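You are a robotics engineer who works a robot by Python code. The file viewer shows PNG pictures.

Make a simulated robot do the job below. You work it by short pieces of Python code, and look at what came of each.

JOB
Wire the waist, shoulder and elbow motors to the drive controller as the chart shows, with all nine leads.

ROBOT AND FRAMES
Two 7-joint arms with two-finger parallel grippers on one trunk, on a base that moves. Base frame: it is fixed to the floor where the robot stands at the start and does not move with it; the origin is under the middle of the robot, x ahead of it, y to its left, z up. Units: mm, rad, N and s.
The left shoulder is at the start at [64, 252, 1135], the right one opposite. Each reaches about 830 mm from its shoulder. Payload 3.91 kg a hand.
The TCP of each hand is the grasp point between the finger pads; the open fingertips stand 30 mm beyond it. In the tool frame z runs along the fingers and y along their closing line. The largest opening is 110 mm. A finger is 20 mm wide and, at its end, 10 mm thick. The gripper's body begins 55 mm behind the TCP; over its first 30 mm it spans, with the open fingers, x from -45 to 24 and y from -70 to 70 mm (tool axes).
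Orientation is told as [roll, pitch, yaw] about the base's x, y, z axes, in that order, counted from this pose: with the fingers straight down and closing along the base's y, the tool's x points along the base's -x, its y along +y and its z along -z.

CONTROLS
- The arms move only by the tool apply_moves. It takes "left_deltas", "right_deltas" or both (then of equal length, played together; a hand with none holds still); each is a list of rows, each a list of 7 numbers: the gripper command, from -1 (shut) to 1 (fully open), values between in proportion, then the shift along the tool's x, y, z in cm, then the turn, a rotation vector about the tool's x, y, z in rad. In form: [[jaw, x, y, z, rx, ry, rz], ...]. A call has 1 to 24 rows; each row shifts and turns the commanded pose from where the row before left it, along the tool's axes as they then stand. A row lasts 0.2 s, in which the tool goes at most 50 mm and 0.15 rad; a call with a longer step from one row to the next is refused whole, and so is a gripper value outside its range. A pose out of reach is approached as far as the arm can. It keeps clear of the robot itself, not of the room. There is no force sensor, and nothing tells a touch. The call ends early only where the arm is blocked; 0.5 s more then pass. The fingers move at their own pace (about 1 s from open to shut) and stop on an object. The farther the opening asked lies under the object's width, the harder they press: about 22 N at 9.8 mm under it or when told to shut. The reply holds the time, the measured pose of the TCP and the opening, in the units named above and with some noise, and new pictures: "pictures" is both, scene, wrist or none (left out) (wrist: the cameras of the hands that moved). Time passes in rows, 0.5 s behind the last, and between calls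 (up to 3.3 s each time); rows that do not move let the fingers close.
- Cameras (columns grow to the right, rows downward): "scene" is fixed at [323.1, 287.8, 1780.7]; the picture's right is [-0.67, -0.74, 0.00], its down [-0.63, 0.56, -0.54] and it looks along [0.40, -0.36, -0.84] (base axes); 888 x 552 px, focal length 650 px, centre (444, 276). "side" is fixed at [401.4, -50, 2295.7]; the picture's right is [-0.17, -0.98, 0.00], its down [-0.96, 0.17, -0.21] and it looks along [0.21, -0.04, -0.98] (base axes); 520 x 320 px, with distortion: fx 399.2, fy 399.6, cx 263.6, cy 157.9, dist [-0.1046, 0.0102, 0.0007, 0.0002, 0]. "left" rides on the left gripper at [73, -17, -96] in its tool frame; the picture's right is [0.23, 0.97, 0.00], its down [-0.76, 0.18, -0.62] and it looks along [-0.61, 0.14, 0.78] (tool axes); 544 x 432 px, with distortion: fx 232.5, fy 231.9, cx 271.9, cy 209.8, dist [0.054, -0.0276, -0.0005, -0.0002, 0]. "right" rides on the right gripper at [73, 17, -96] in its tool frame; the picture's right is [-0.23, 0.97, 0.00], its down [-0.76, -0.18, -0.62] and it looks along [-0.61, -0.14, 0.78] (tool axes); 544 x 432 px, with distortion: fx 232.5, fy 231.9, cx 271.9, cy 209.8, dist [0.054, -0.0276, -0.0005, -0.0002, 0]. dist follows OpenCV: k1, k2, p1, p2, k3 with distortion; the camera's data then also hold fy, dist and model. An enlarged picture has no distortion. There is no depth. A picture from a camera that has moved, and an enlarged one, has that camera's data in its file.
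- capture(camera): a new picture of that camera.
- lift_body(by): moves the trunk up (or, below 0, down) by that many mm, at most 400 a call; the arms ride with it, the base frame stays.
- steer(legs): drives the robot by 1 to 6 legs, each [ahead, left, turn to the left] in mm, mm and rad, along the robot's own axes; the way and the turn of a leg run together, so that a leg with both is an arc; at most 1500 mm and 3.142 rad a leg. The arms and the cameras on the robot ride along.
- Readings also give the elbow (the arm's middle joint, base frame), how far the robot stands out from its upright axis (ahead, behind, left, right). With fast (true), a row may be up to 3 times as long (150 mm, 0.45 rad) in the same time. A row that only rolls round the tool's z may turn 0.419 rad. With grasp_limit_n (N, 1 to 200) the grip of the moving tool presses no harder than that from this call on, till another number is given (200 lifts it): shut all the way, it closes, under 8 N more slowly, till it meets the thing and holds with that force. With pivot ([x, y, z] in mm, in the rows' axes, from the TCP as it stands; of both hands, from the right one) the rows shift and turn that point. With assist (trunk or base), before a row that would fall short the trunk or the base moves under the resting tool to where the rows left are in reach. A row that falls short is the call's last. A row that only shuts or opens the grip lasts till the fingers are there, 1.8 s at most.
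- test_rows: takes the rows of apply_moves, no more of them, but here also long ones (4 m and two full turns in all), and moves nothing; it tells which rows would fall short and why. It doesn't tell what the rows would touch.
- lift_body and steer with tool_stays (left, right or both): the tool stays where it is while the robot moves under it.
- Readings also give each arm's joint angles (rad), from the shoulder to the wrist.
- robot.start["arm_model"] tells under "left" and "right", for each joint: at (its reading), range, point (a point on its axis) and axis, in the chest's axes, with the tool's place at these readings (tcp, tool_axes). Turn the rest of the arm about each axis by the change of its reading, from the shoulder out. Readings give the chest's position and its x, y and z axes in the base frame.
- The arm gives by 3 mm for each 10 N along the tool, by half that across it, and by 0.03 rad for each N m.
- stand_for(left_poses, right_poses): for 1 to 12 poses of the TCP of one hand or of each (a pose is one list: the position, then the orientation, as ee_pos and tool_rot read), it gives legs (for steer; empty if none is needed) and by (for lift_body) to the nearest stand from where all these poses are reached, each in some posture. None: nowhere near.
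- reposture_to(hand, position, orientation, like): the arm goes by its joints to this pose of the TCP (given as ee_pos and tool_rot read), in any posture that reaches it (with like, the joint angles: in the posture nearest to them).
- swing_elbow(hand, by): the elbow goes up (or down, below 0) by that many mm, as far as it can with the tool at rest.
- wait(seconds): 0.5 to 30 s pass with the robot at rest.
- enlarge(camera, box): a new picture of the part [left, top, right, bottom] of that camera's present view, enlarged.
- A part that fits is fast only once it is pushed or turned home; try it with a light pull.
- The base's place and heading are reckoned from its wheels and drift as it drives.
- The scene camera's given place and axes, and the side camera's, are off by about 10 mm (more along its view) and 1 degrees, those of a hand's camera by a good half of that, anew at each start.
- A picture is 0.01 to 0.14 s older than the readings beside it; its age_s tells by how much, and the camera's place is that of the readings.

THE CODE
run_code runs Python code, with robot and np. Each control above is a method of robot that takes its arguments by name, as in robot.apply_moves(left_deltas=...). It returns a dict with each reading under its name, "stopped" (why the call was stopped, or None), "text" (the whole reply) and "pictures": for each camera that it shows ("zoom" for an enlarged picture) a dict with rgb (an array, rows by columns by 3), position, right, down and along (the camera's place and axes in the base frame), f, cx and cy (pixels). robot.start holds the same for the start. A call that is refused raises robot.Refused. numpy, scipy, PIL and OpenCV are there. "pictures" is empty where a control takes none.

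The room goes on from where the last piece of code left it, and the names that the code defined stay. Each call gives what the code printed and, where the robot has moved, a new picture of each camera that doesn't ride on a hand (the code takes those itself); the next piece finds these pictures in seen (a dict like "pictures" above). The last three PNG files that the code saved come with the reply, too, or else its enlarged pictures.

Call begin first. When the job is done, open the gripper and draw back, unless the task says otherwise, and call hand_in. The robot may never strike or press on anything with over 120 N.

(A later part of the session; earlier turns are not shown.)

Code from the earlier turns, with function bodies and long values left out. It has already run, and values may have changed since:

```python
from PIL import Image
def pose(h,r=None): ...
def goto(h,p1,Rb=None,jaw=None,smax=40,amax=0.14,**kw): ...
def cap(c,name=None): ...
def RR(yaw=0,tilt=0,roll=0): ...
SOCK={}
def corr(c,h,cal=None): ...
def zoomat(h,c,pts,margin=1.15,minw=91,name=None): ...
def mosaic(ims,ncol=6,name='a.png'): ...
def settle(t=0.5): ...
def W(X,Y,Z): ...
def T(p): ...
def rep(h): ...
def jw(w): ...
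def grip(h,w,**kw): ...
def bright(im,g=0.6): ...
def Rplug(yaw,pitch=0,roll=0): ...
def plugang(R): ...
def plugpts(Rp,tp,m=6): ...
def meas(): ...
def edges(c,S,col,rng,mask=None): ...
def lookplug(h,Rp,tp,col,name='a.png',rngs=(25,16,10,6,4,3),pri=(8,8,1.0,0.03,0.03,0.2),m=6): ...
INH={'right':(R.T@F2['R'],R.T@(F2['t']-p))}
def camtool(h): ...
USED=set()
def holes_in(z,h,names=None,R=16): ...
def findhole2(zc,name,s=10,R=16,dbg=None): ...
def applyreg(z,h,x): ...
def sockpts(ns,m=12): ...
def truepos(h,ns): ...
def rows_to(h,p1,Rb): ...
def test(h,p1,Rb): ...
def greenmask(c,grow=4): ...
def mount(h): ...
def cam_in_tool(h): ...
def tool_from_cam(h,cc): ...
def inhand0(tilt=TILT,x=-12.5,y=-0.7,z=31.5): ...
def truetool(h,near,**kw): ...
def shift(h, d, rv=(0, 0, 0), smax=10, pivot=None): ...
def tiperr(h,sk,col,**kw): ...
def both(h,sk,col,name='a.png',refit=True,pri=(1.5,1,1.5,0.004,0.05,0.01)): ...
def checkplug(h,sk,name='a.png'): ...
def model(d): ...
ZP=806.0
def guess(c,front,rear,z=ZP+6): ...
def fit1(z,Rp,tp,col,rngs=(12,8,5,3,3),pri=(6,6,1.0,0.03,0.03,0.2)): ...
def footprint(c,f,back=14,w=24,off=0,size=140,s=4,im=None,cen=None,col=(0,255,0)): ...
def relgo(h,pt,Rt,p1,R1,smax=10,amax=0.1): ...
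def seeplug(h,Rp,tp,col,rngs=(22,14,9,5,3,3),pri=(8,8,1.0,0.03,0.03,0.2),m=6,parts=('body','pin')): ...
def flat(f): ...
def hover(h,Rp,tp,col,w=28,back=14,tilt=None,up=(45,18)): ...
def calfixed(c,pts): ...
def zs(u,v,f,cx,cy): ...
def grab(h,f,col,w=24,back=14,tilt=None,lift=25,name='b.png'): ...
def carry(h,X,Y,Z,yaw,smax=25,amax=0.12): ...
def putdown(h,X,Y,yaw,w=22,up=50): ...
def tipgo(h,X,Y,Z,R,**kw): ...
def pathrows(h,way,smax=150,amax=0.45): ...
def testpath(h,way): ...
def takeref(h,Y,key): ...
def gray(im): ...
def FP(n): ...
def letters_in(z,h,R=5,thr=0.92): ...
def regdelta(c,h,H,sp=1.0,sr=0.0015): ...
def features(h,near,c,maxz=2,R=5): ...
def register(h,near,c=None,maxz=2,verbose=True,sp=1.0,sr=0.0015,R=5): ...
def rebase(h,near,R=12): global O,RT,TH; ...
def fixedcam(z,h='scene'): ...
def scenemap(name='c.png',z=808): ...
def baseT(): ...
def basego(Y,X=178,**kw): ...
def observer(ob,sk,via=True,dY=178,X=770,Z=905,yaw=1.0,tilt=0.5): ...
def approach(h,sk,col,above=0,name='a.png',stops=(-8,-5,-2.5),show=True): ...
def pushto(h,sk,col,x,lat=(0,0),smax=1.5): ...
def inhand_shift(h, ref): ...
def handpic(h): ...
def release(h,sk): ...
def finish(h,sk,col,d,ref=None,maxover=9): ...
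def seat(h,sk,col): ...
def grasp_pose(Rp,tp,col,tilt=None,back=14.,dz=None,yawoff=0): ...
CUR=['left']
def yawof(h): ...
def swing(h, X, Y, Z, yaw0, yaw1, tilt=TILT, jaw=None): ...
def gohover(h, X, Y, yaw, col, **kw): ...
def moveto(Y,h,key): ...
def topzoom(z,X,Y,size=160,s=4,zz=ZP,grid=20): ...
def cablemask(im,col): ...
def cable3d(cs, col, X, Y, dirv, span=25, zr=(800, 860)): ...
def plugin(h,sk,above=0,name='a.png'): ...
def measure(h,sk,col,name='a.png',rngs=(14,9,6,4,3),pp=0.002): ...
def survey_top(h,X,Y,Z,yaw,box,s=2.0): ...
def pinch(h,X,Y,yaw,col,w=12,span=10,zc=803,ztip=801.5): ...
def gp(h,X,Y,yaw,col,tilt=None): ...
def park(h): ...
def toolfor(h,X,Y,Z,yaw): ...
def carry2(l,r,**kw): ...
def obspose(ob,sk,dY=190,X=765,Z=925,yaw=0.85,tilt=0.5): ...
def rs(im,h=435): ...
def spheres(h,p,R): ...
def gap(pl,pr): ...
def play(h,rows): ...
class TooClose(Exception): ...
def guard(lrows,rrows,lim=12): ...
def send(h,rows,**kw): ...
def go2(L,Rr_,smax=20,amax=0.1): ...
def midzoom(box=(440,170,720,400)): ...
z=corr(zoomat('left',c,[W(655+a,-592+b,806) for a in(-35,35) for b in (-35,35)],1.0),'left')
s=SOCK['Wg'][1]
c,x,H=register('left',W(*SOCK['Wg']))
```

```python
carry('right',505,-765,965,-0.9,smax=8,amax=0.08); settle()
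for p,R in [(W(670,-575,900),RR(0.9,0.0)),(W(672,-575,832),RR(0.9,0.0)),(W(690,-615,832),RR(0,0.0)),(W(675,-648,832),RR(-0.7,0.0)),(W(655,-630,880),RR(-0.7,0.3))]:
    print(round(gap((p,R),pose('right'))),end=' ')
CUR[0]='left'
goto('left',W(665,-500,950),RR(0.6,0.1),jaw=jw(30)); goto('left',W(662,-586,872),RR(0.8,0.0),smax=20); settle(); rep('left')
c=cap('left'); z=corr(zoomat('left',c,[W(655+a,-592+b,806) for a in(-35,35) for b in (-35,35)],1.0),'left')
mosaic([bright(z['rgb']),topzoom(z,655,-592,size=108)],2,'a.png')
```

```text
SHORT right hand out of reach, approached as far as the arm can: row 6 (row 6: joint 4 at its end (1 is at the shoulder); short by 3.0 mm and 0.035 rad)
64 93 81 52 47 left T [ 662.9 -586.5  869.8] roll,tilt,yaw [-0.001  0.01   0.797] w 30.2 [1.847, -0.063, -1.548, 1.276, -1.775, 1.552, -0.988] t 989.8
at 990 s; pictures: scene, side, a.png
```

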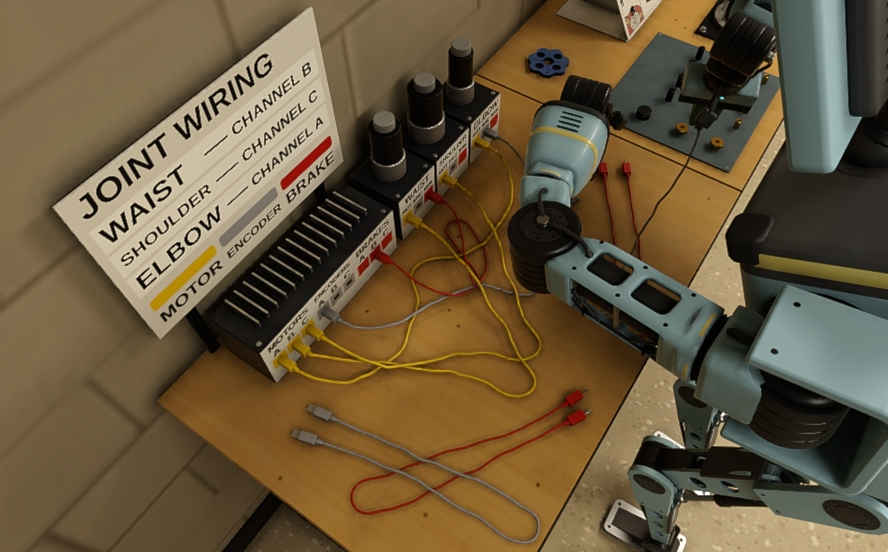

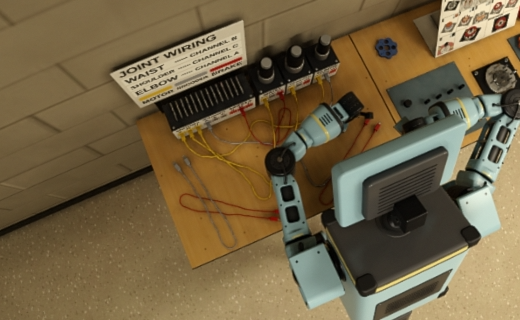

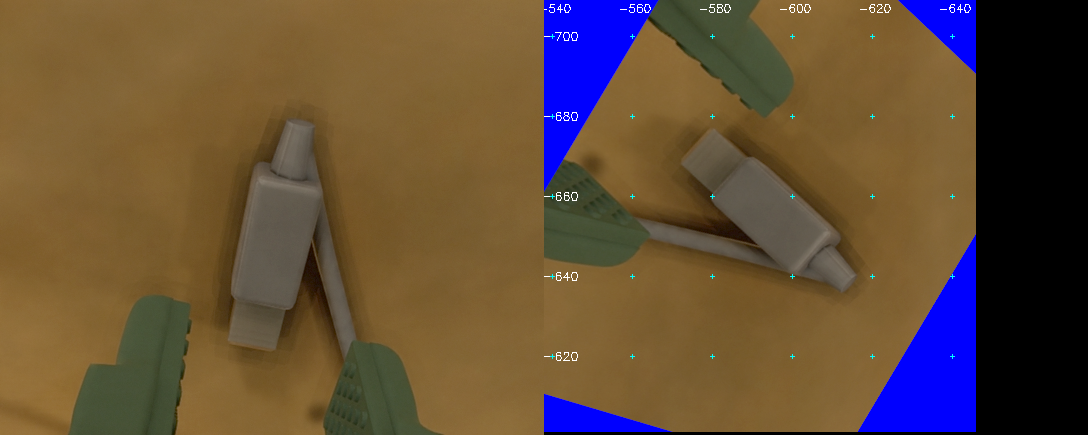

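```python
f=seeplug('left',Rplug(0.8),W(664,-586,ZP),'g',rngs=(16,10,6,3,3),m=8)
pg,Rg=grasp_pose(*flat(f),'g',0.0,-13); relgo('left',f['pt'],f['Rt'],pg+[0,0,16],Rg); grip('left',17.5); settle()
f2=seeplug('left',*flat(f),'g',rngs=(12,8,5,3,3),m=8)
mosaic([f['im'],f2['im']],2,'a.png')
```

```text
plug [ 663.9 -586.1  805.5] [0.826 0.007 0.   ] 0.22 0.96 154
plug [ 663.8 -585.6  805.2] [ 0.82  -0.001 -0.006] 0.21 0.92 150
at 992 s; pictures: scene, side, a.png
```

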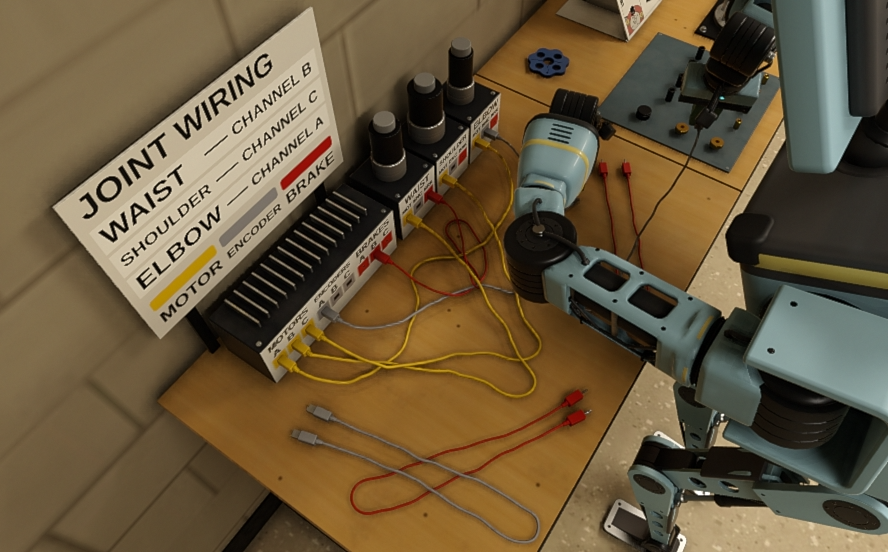

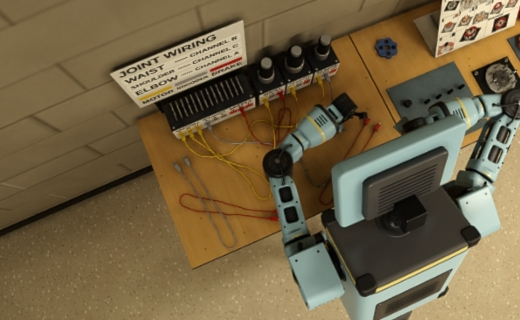

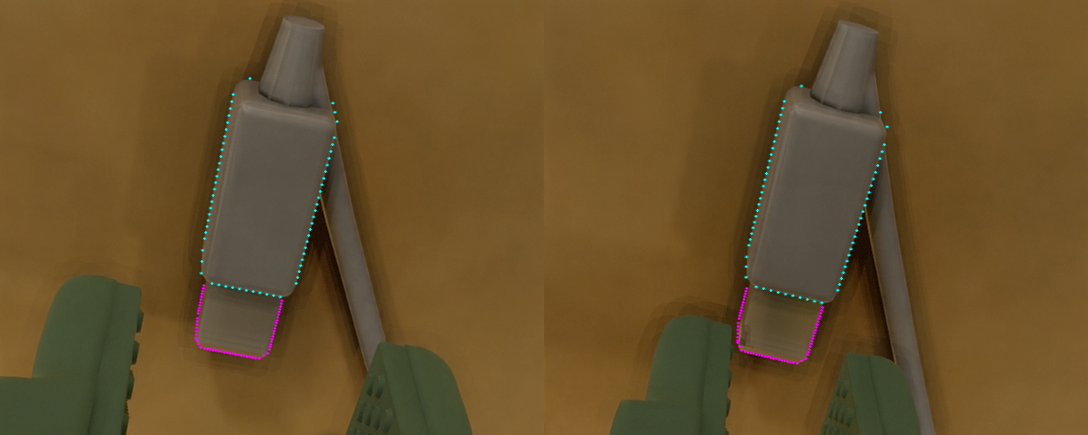

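```python
wd=grab('left',f2,'g',w=17.5,back=-13,tilt=0.0,lift=2); print(wd)
if 10<wd<13:
    S=np.array([637.5,-613.7])
    for yw in (0.45,0.05,-0.35,-0.75):
        P=S+38.5*np.array([np.cos(yw),np.sin(yw)]); carry('left',P[0],P[1],ZP+2,yw,smax=8,amax=0.1)
    carry('left',P[0],P[1],ZP+0.3,yw,smax=3); settle(); grip('left',20); settle(); shift('left',[0,0,35],smax=12); settle()
    c=cap('left'); z=corr(zoomat('left',c,[W(655+a,-625+b,806) for a in(-35,35) for b in (-35,35)],1.0),'left')
    mosaic([bright(z['rgb']),topzoom(z,655,-625,size=108)],2,'a.png')
```

```text
left T [ 672.2 -575.2  832.4] roll,tilt,yaw [0.    0.001 0.819] w 10.6 [1.791, -0.045, -1.581, 1.23, -1.808, 1.489, -1.018] t 994.7
10.6
at 1005 s; pictures: scene, side, b.png, a.png
```

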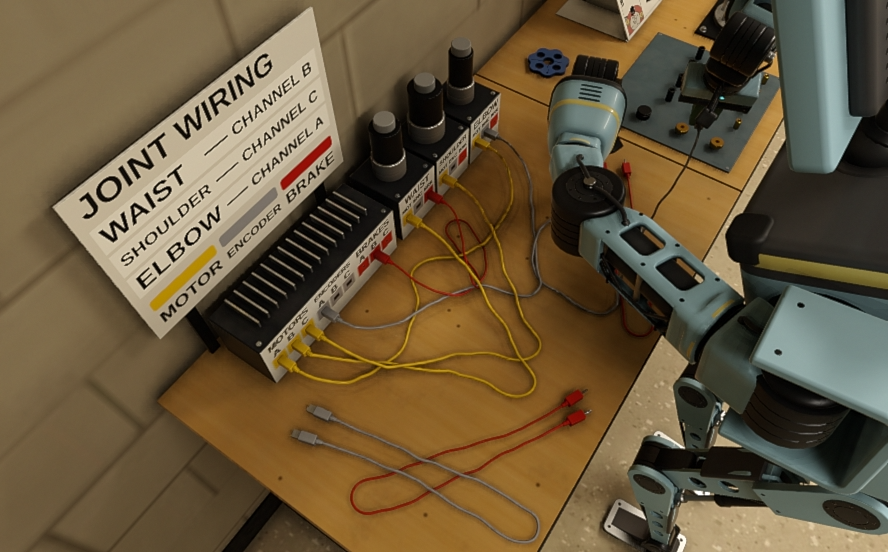

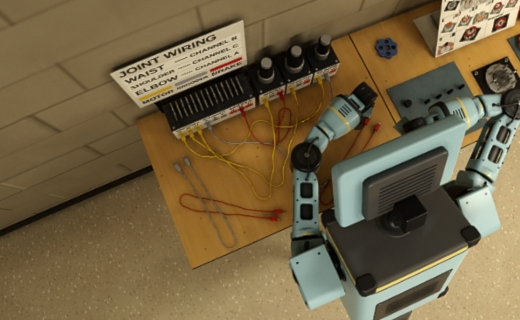

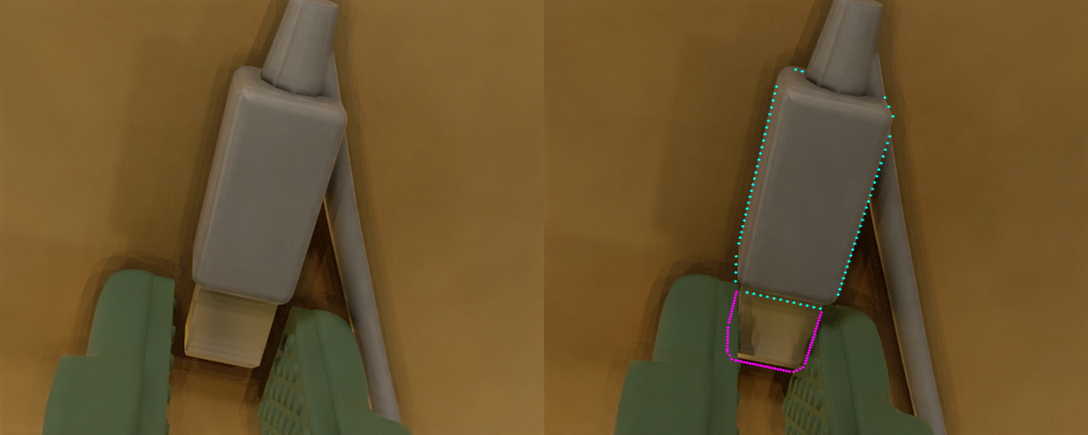

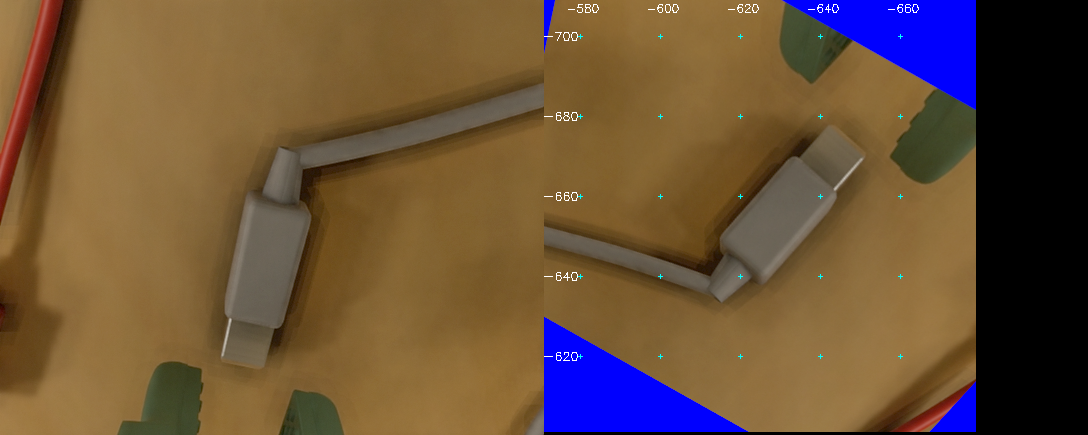

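```python
CUR[0]='left'
f=hover('left',Rplug(-0.74),W(664.5,-638.5,ZP),'g')
```

```text
plug [ 664.6 -637.   805.4] [-0.726  0.019 -0.007] 0.18 0.96 154
plug [ 664.7 -638.4  804.5] [-0.726  0.006 -0.006] 0.22 0.93 161
left T [ 646.9 -623.2  852.4] roll,tilt,yaw [-0.001  0.304 -0.72 ] w 29.8 [1.864, -0.023, -1.682, 1.491, -1.97, 1.25, -2.26] t 1007.6
at 1008 s; pictures: scene, side, a.png
```

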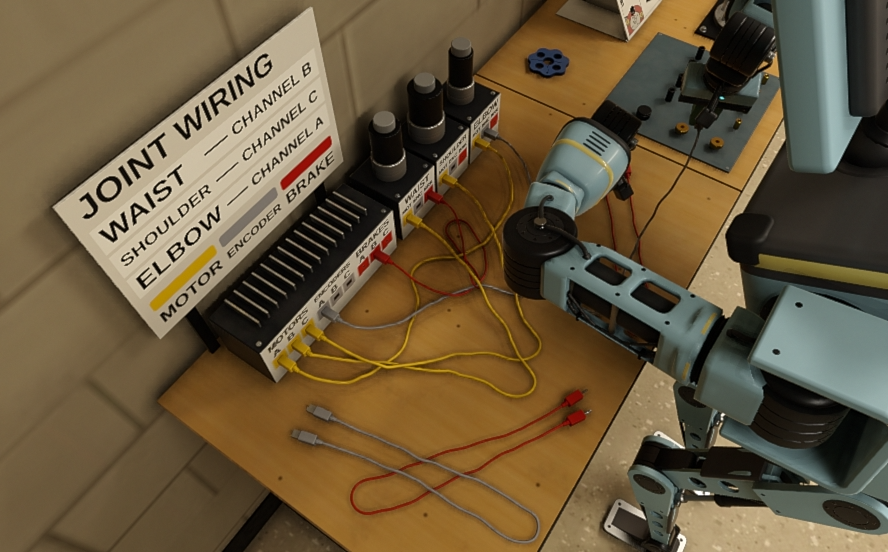

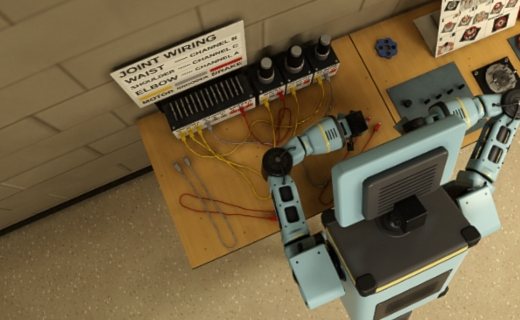

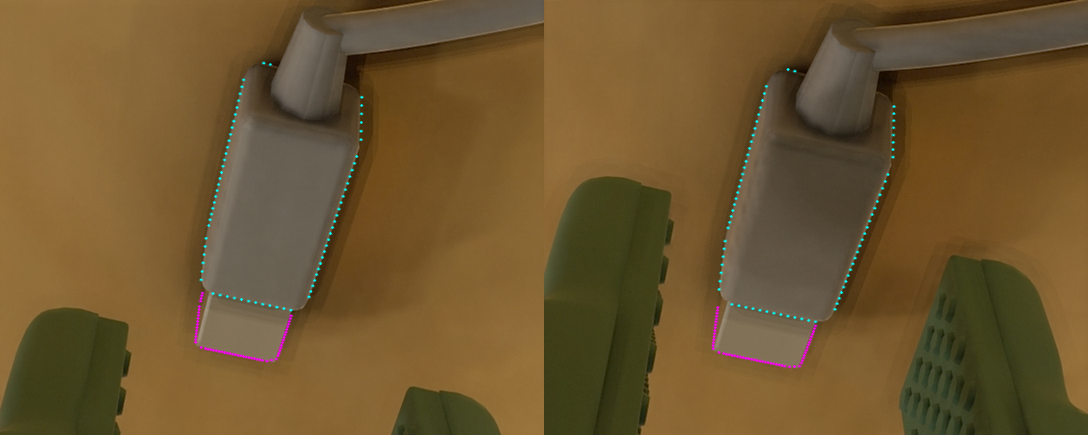

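```python
wd=grab('left',f,'g',w=22,lift=25); print(wd)
if 12.5<wd<16:
    carry('left',680,-590,910,-0.6,smax=15)
    carry2((690,-500,990,-0.4),(600,-740,1010,-0.9),smax=15)
    carry2((700,-400,1010,-0.1),(640,-640,1030,-0.5),smax=15); settle()
    Image.fromarray(midzoom((380,130,700,400))).save('a.png')
```

```text
left T [ 649.7 -624.1  832.2] roll,tilt,yaw [ 0.007  0.304 -0.721] w 13.9 [1.84, -0.033, -1.709, 1.463, -1.998, 1.225, -2.262] t 1010.9
13.9
at 1018 s; pictures: scene, side, b.png, a.png
```

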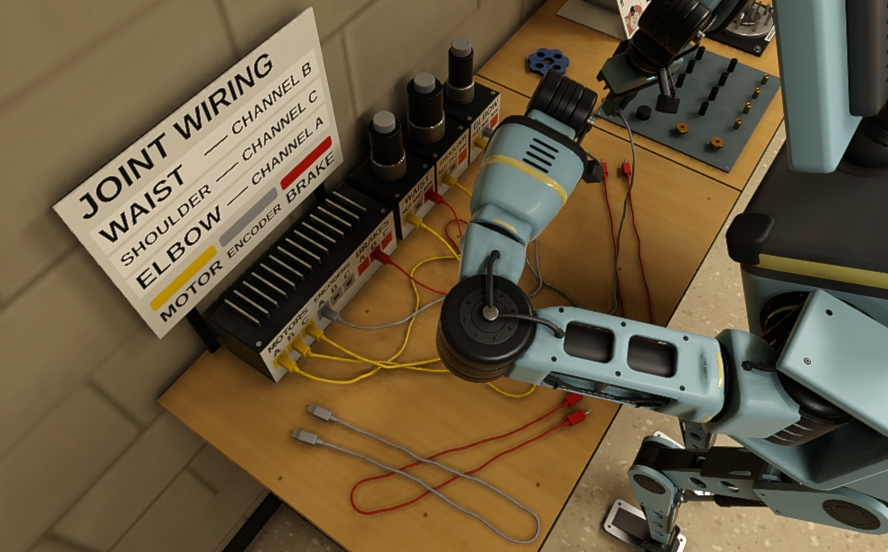

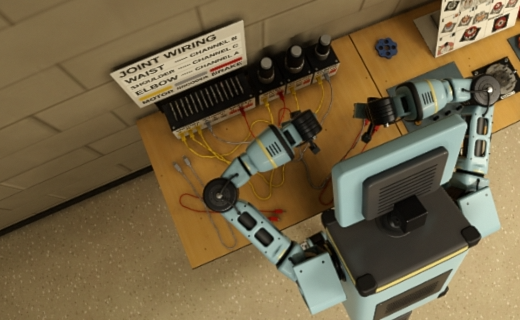

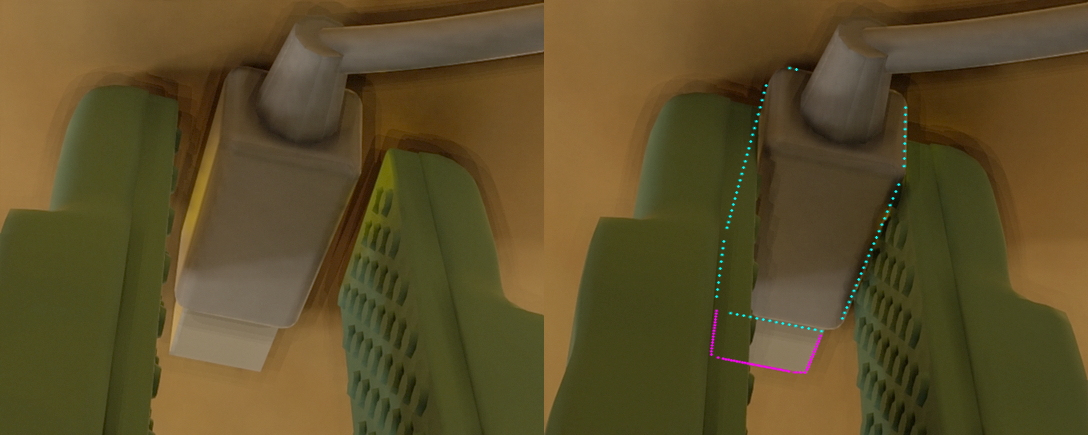

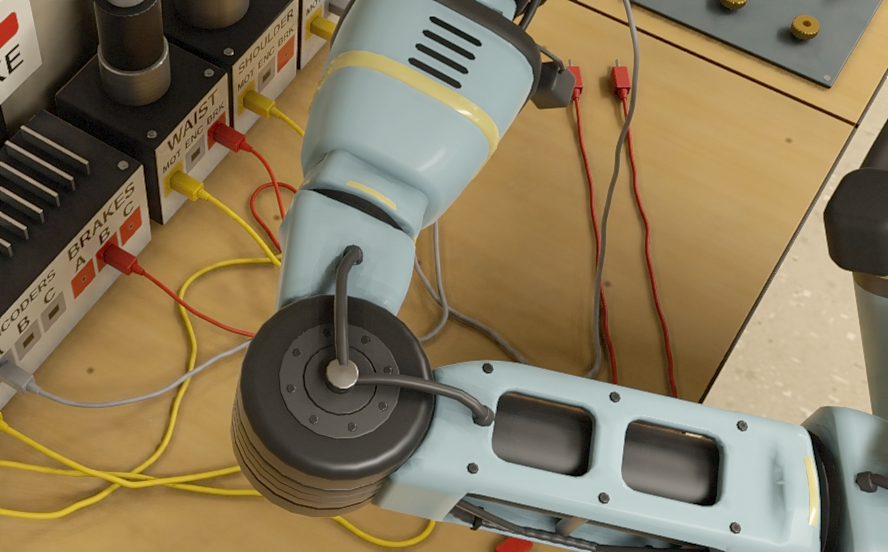

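```python
carry2((710,-400,980,0),(690,-640,1000,-0.2),smax=15)
basego(-300); settle()
carry2((740,-190,945,0),(750,-430,950,0),smax=12); settle()
rebase('right',W(*SOCK['Wg']),R=16)
c,x,H=register('right',W(*SOCK['Wg'])); c,x,H=register('left',W(*SOCK['Bg']))
mosaic([bright(cap('left')['rgb']),bright(cap('right')['rgb'])],2,'a.png')
```

```text
base (array([ 179.483, -301.33 ]), np.float64(-0.024361105092346763))
right reg ['Cr', 'Ar', 'Sg', 'Sr'] 25 [-0.79 -1.1  -0.75] [-1.7 -3.8  2.9] 0.12
rebase [0.5 0.7] -0.0034 dz 0.6 29 res 0.5370370987667262
right reg ['Cr', 'Ar'] 12 [-0.38  0.27 -0.31] [-2.3 -3.2 -1.4] 0.09
left reg ['Ar', 'Cr'] 14 [ 2.03  0.48 -1.59] [-1.7 -2.2  0.9] 0.08
at 1025 s; pictures: scene, side, a.png
```

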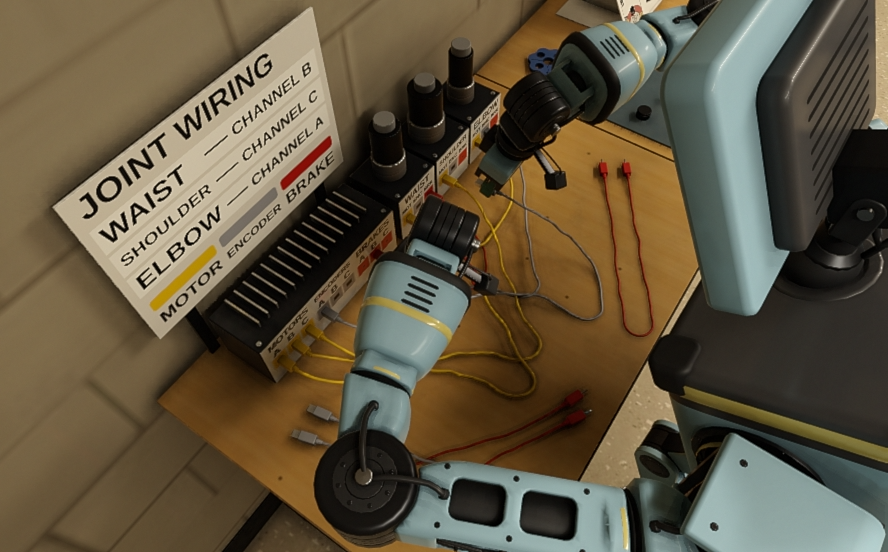

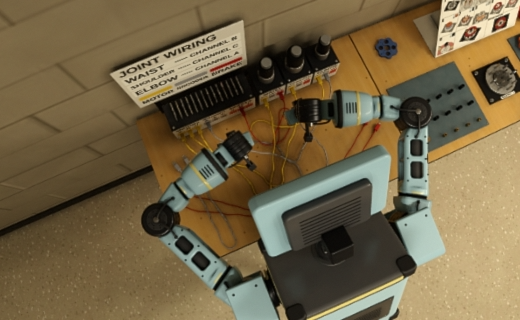

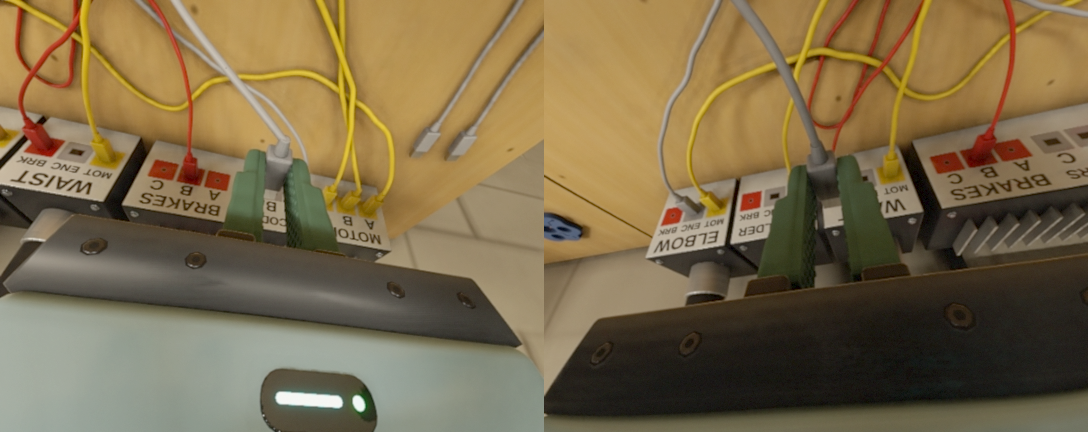

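```python
go2(toolfor('left',800,SOCK['Bg'][1],882,0),obspose('right','Bg',yaw=0.75),smax=12); settle(); rep('left'); rep('right')
INH['left']=measure('left','Bg','g')
```

```text
left T [ 776.9 -165.2  908.4] roll,tilt,yaw [-0.001  0.302  0.001] w 13.9 [1.948, 0.552, -1.574, 1.609, -1.922, 1.384, -2.03] t 1027.7
right T [ 766.4 -356.1  926. ] roll,tilt,yaw [0.003 0.506 0.75 ] w 14.0 [2.002, 0.473, -1.648, 1.639, -1.834, 1.016, -2.67] t 1027.7
left reg ['Cg', 'Ar', 'Cr'] 3 [1.72 0.3  0.6 ] [ 0.2 -1.5  1.1] 0.09
right reg ['Bg', 'Cg'] 18 [ 0.98 -0.59 -0.04] [-0.3 -2.4 -1.9] 0.08
in hand [-13.8   -1.1   32.76] -> [-13.03  -1.1   31.74] turn [ 0.001 -0.     0.002] 0.67 0.71 | free turn [ 0.002 -0.     0.003] tip diff [-0.04 -0.01  0.02]
at 1028 s; pictures: scene, side, a.png
```

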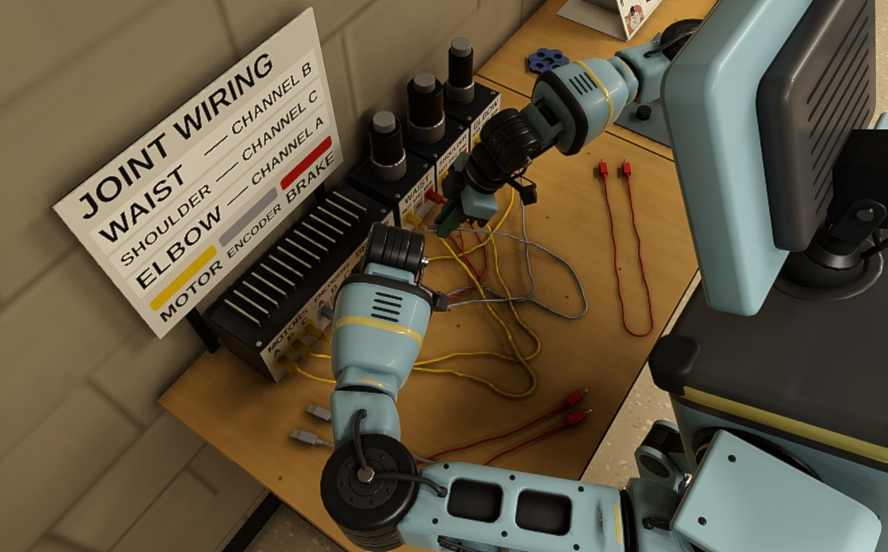

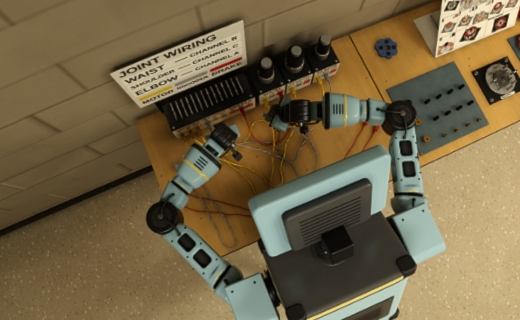

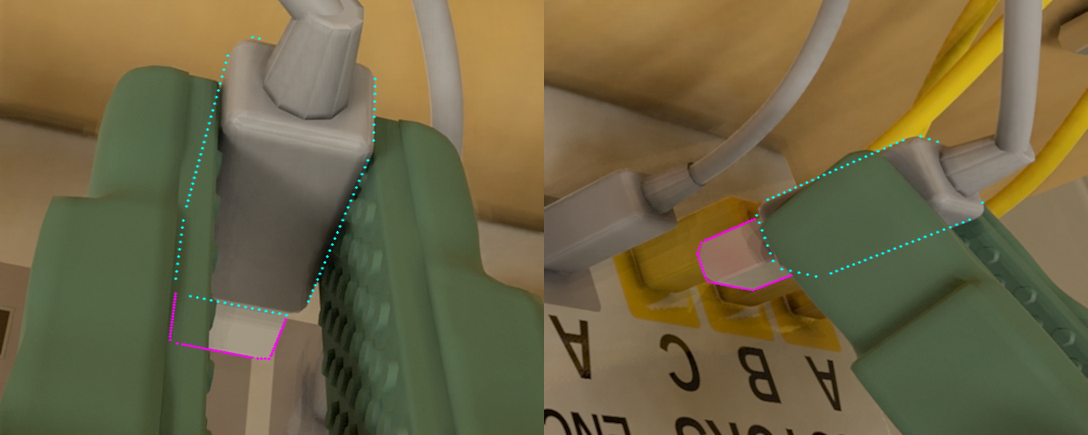

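```python
tip=approach('left','Bg','g',above=22); print(tip)
```

```text
start [-51.1    1.25  31.2 ] [-0.    -0.001  0.001]
above [-11.75   0.29  21.87] [-0.     0.001  0.   ]
-12.0 [-11.46   0.43   0.31] [0.    0.002 0.002]
-8 [-8.04 -0.59  0.12] [0.001 0.001 0.001]
-5 [-5.39  0.21  0.  ] [0.    0.002 0.001]
left reg ['Cg', 'Ar'] 3 [0.8  0.21 0.12] [ 0.  -1.   0.3] 0.07
right reg [] 8 [ 1.01 -0.68  0.33] [-0.5 -0.5 -2. ] 0.07
by holder: tip [-2.63 -0.42 -0.03] [0.    0.001 0.   ]
by fit:    tip [-2.4  -0.32 -0.15] [-0.     0.009  0.   ] 0.47 0.88
[-2.405 -0.324 -0.154]
at 1034 s; pictures: scene, side, a.png
```

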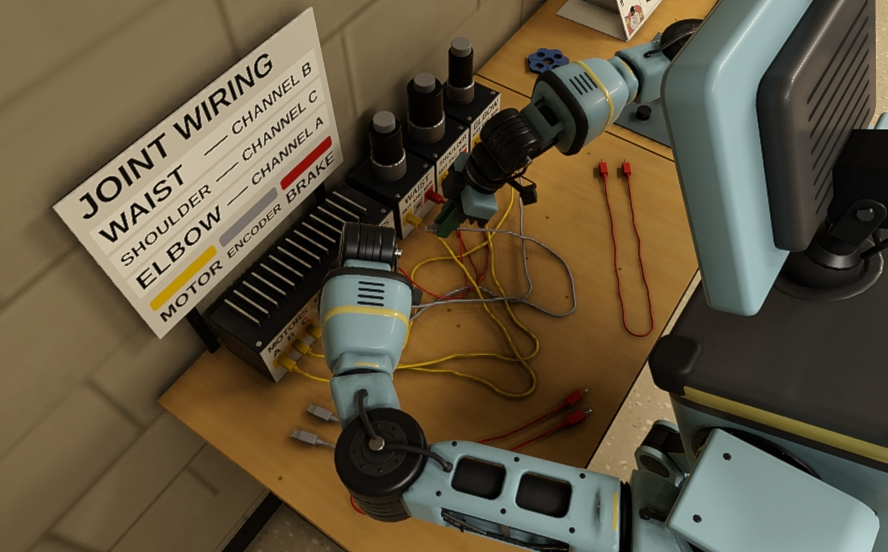

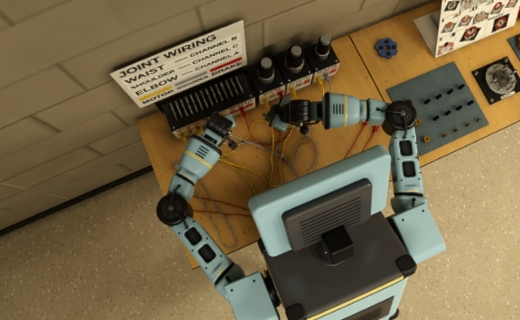

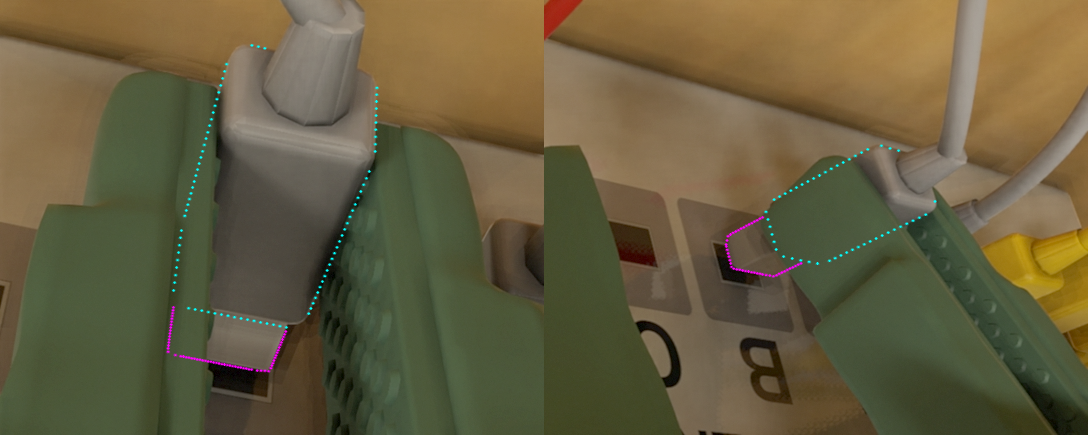

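```python
shift('left',[0,0.15,0.05])
ok=seat('left','Bg','g'); print(ok)
if ok:
    release('left','Bg'); checkplug('right','Bg','b.png')
```

```text
cmd 4.0 [ 2.76 -0.37  0.06] [0.001 0.002 0.002] 13.9
slip (array([0., 0.]), 1.0)
cmd 12.6 [ 8.5  -0.19 -0.02] [-0.     0.013  0.002] 13.9
cmd 15.6 [11.96 -0.33 -0.04] [0.002 0.012 0.003] 13.9
cmd 17.0 [13.3  -0.41 -0.29] [-0.     0.011 -0.001] 13.9
cmd 18.4 [13.06 -0.31 -0.06] [0.002 0.015 0.002] 13.9
slip (array([0., 0.]), 0.99)
cmd 11.1 [13.04 -0.31  0.04] [-0.002 -0.002  0.002] 13.9
slip (array([0., 0.]), 0.99)
cmd 13.6 [13.06 -0.31 -0.01] [-0.001  0.002  0.002] 13.9
True
right reg ['Cg'] 11 [ 0.87 -0.61  0.17] [-0.5 -1.6 -2.3] 0.07
Bg offset [ 0.82 -0.03  0.01] [-0.005  0.001  0.014] 0.41 0.8
at 1048 s; pictures: scene, side, b.png
```

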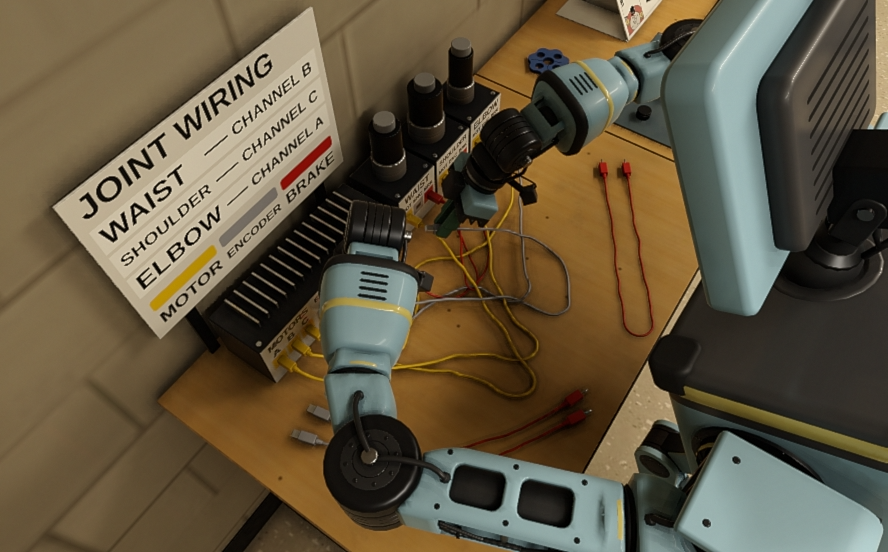

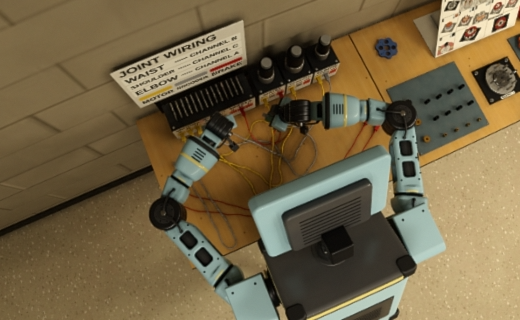

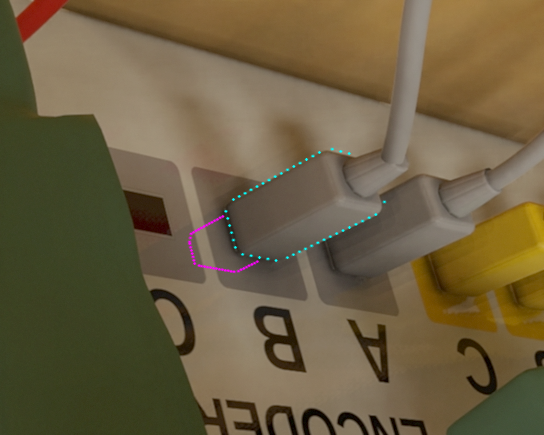

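```python
carry('right',770,SOCK['Wg'][1],905,0,smax=12)
observer('left','Wg',dY=190,yaw=0.75,Z=925,X=765)
carry('right',800,SOCK['Wg'][1],884,0,smax=10); settle()
INH['right']=measure('right','Wg','g')
```

```text
left T [ 764.8 -209.9  924.5] roll,tilt,yaw [-0.     0.5   -0.748] w 0.0 [1.918, 0.63, -1.534, 1.728, -1.869, 1.086, -2.724] t 1053.3
right reg ['Sg', 'Sr'] 19 [ 1.19 -0.62  0.74] [ 0.8 -2.5  0.2] 0.05
left reg ['Wg', 'Ar', 'Cg'] 15 [ 2.04  0.34 -0.18] [ 0.8 -2.8 -0.6] 0.06
in hand [-13.8   -0.    32.76] -> [-13.58  -0.06  31.88] turn [-0. -0. -0.] 1.16 0.57 | free turn [-0.     0.004 -0.006] tip diff [-0.16 -0.18 -0.09]
at 1055 s; pictures: scene, side, a.png
```

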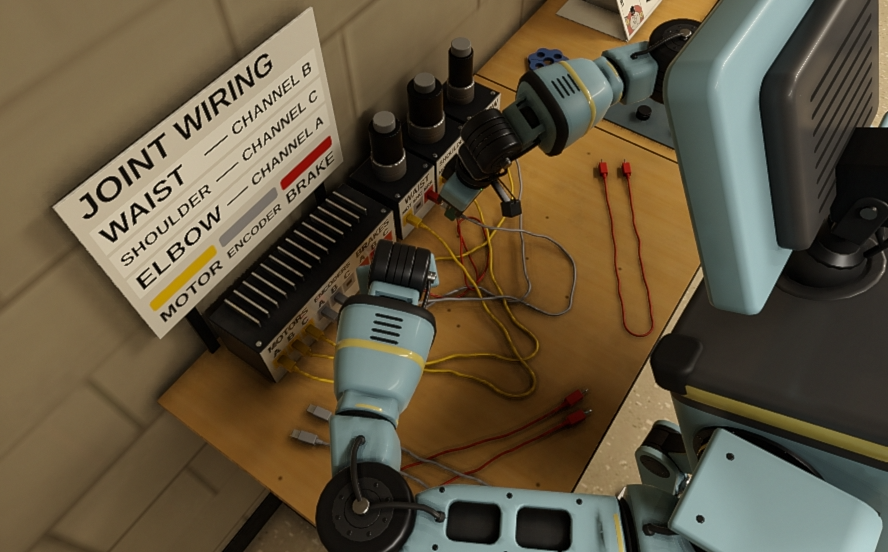

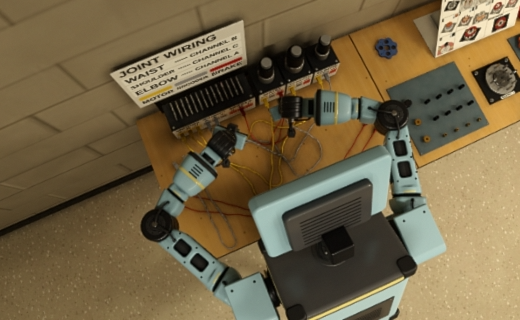

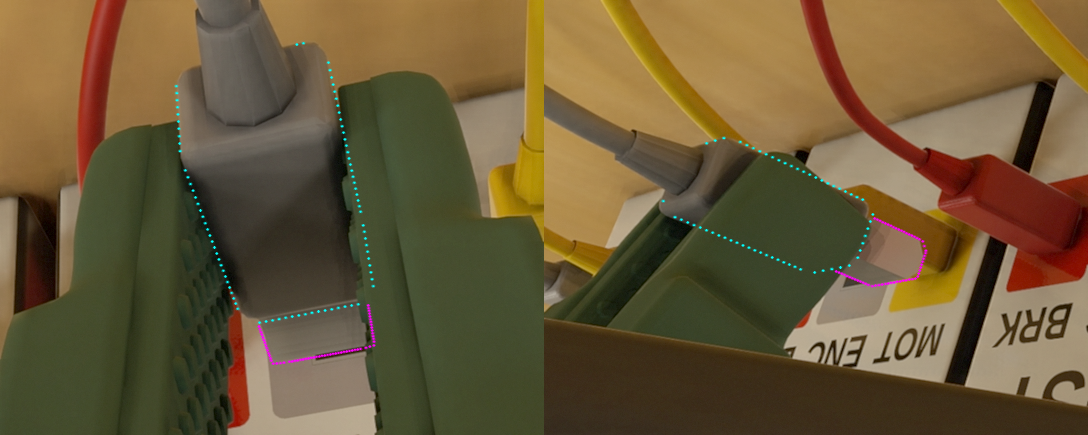

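```python
tip=approach('right','Wg','g',above=24); print(tip)
```

```text
start [-51.25  -0.35  35.85] [ 0.002 -0.002 -0.002]
above [-11.48  -0.2   23.81] [ 0.001 -0.002 -0.003]
-12.0 [-12.2    0.01  -0.06] [-0.001  0.005  0.003]
-8 [-8.02 -0.03 -0.28] [-0.002  0.004  0.003]
-5 [-4.82 -0.28 -0.3 ] [-0.002  0.004  0.003]
right reg ['Sg'] 9 [ 0.52 -0.81 -0.11] [ 1.8 -1.  -0. ] 0.05
left reg ['Ar', 'Cg'] 9 [2.2  0.57 0.01] [ 0.6 -2.2 -1.2] 0.07
by holder: tip [-2.44  0.78  0.02] [-0.002  0.003  0.003]
by fit:    tip [-2.33  0.73 -0.07] [-0.002 -0.036  0.002] 0.49 0.77
[-2.332  0.731 -0.071]
at 1062 s; pictures: scene, side, a.png
```

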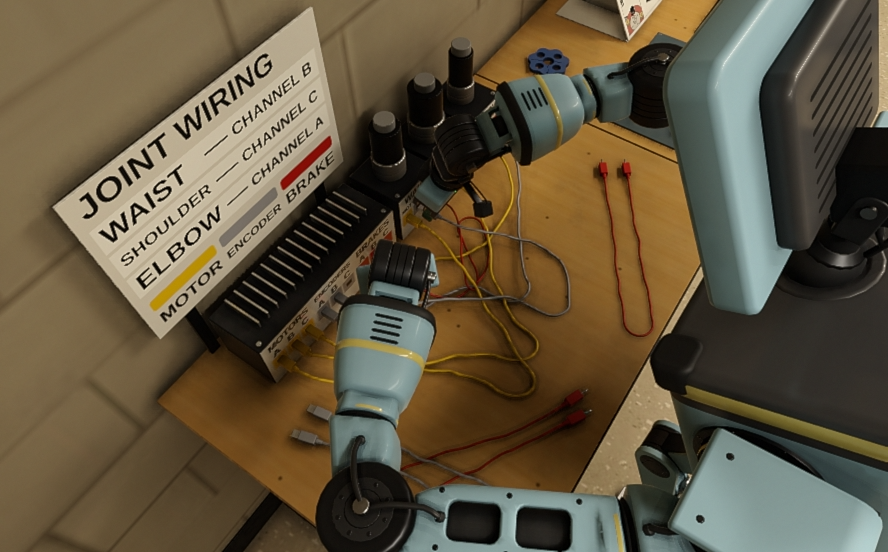

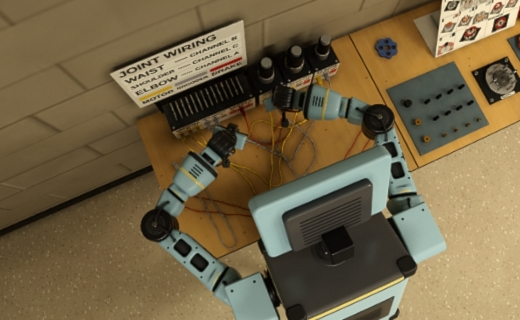

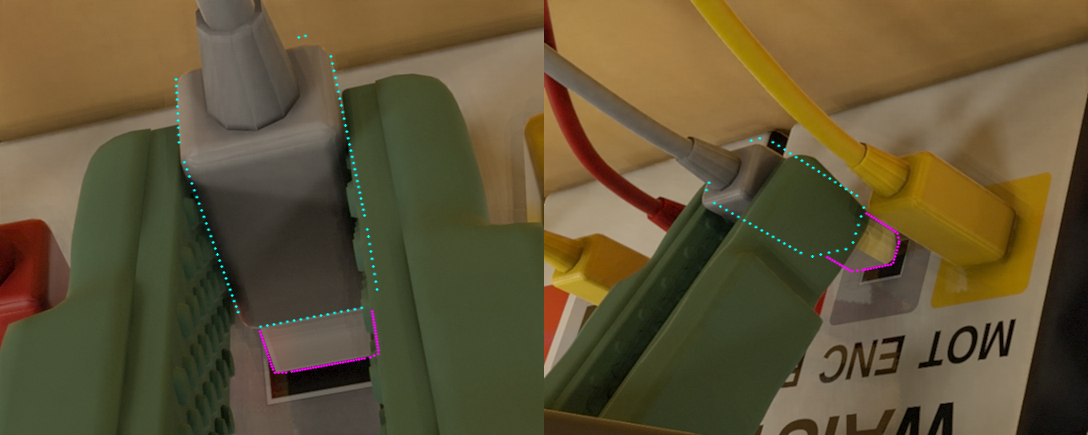

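```python
shift('right',[0,-0.55,0]); settle(); print(tiperr('right','Wg','g',verbose=False)[0])
ok=seat('right','Wg','g'); print(ok)
if ok:
    release('right','Wg'); checkplug('left','Wg','b.png')
```

```text
[-2.394  0.618  0.021]
cmd 4.0 [3.14 0.11 0.02] [-0.001  0.004  0.004] 14.0
slip (array([0., 0.]), 1.0)
cmd 12.6 [ 8.83 -0.18 -0.04] [-0.003  0.014  0.002] 14.0
cmd 15.6 [12.53  0.01 -0.11] [-0.003  0.013  0.001] 14.0
cmd 17.0 [13.44  0.03 -0.12] [-0.003  0.014  0.003] 14.0
cmd 18.4 [13.45  0.04 -0.14] [-0.003  0.016  0.003] 14.0
slip (array([0., 0.]), 0.99)
cmd 11.4 [13.41  0.05 -0.04] [-0.001  0.     0.003] 14.0
slip (array([0., 0.]), 1.0)
cmd 13.9 [13.46  0.05 -0.06] [-0.002  0.006  0.002] 14.0
True
left reg ['Ar', 'Cg'] 12 [2.19 0.39 0.09] [ 0.8 -2.  -0.7] 0.06
Wg offset [ 0.46 -0.11  0.22] [ 0.003  0.013 -0.008] 0.41 0.73
at 1076 s; pictures: scene, side, b.png
```

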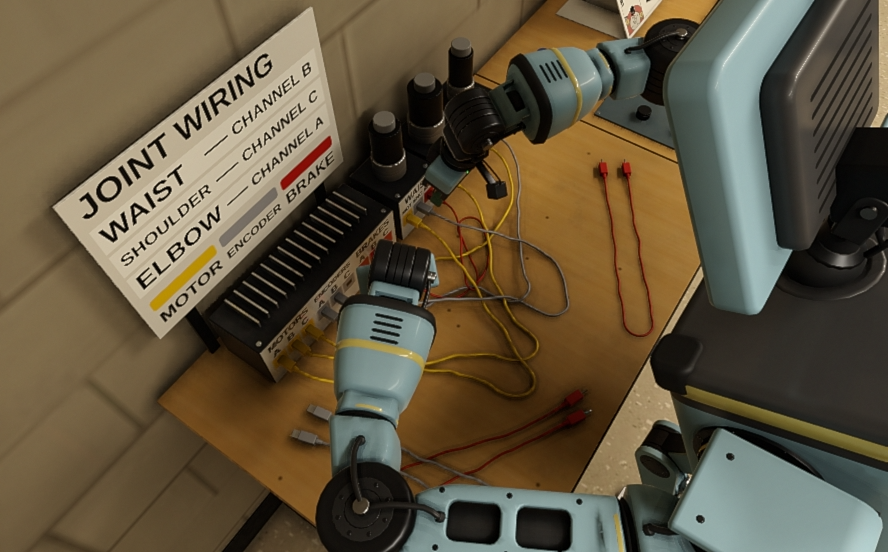

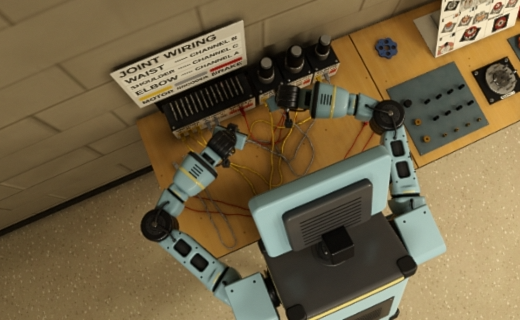

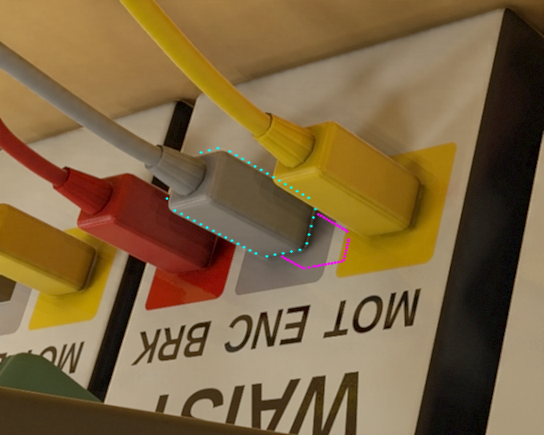

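```python
park('left'); park('right')
goto('left',W(540,220,1090),RR(0.3,0.1)); settle()
scenemap('c.png'); print(USED)
```

```text
{'Bg', 'Br', 'Ey', 'Ag', 'Ay', 'Cy', 'Eg', 'Wy', 'Wr', 'By', 'Wg', 'Sy'}
at 1085 s; pictures: scene, side, c.png
```

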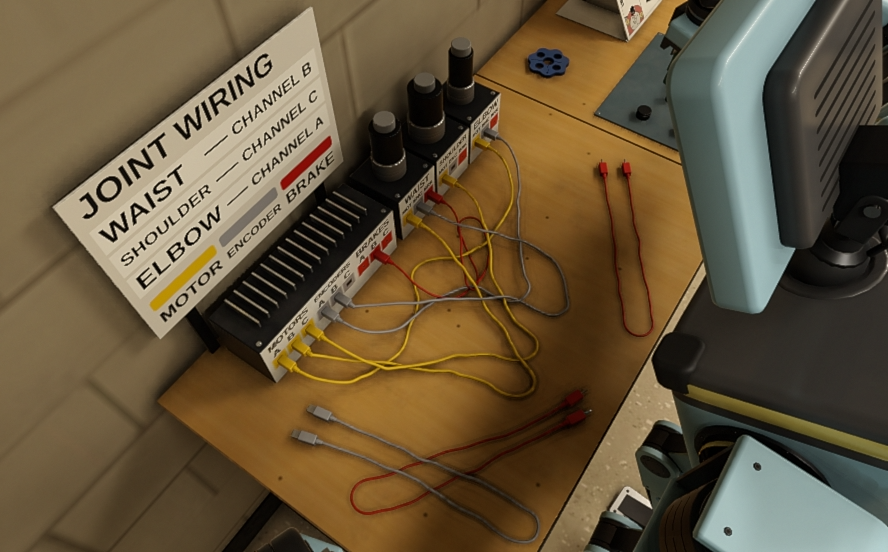

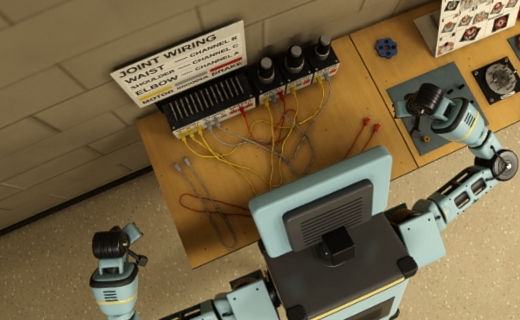

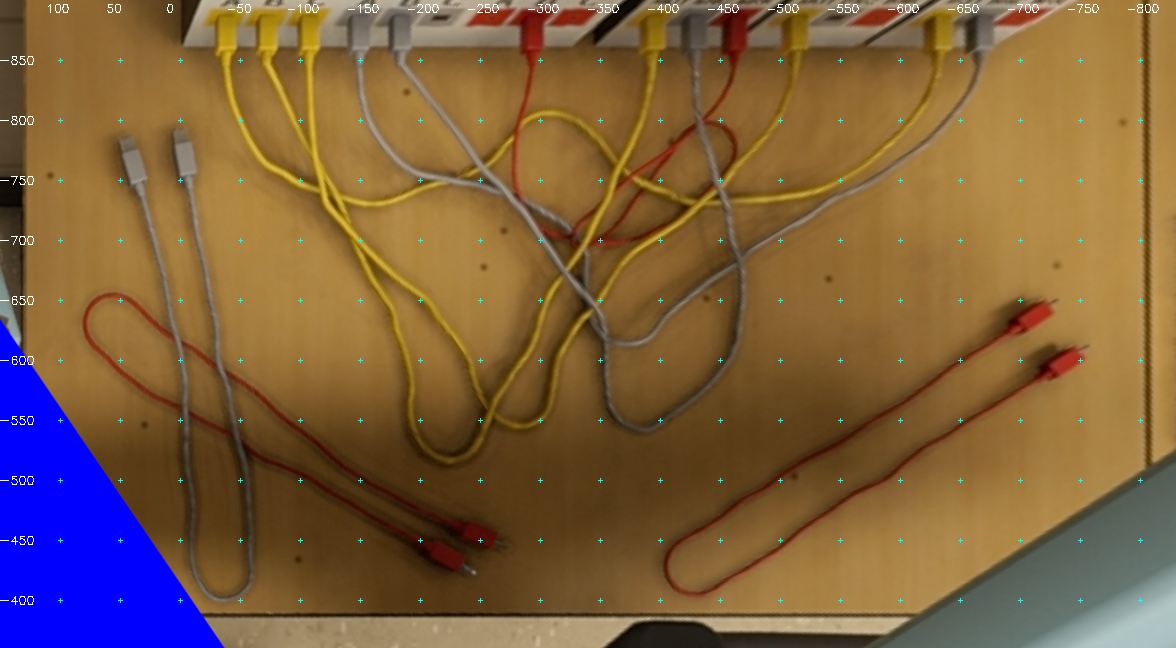

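```python
goto('left',W(560,20,1080),RR(0.3,0.1)); goto('right',W(600,-620,1060),RR(0,0.2))
moveto(-125,'right','Cr'); 
pg,Rg=gp('right',769,-4,0.17,'g')
print(testpath('right',[(pg+[0,0,120],Rg),(pg,Rg)])[:500])
```

```text
base (array([ 176.563, -120.946]), np.float64(-0.019988018484768444))
right reg ['Cr', 'Ar', 'Cg', 'Sr'] 26 [ 1.14 -3.39 -1.48] [ 0.4 -3.1  1. ] 0.08
rebase [-1.9  2.7] -0.0011 dz 1.1 30 res 0.040575845230692284
right reg ['Cr', 'Ar', 'Cg'] 22 [ 0.13  0.79 -1.07] [-1.  -1.8 -2.2] 0.07
every row is in reach
at 1093 s; pictures: scene, side, 2718_zoom.png, 2720_zoom.png, 2721_zoom.png
```

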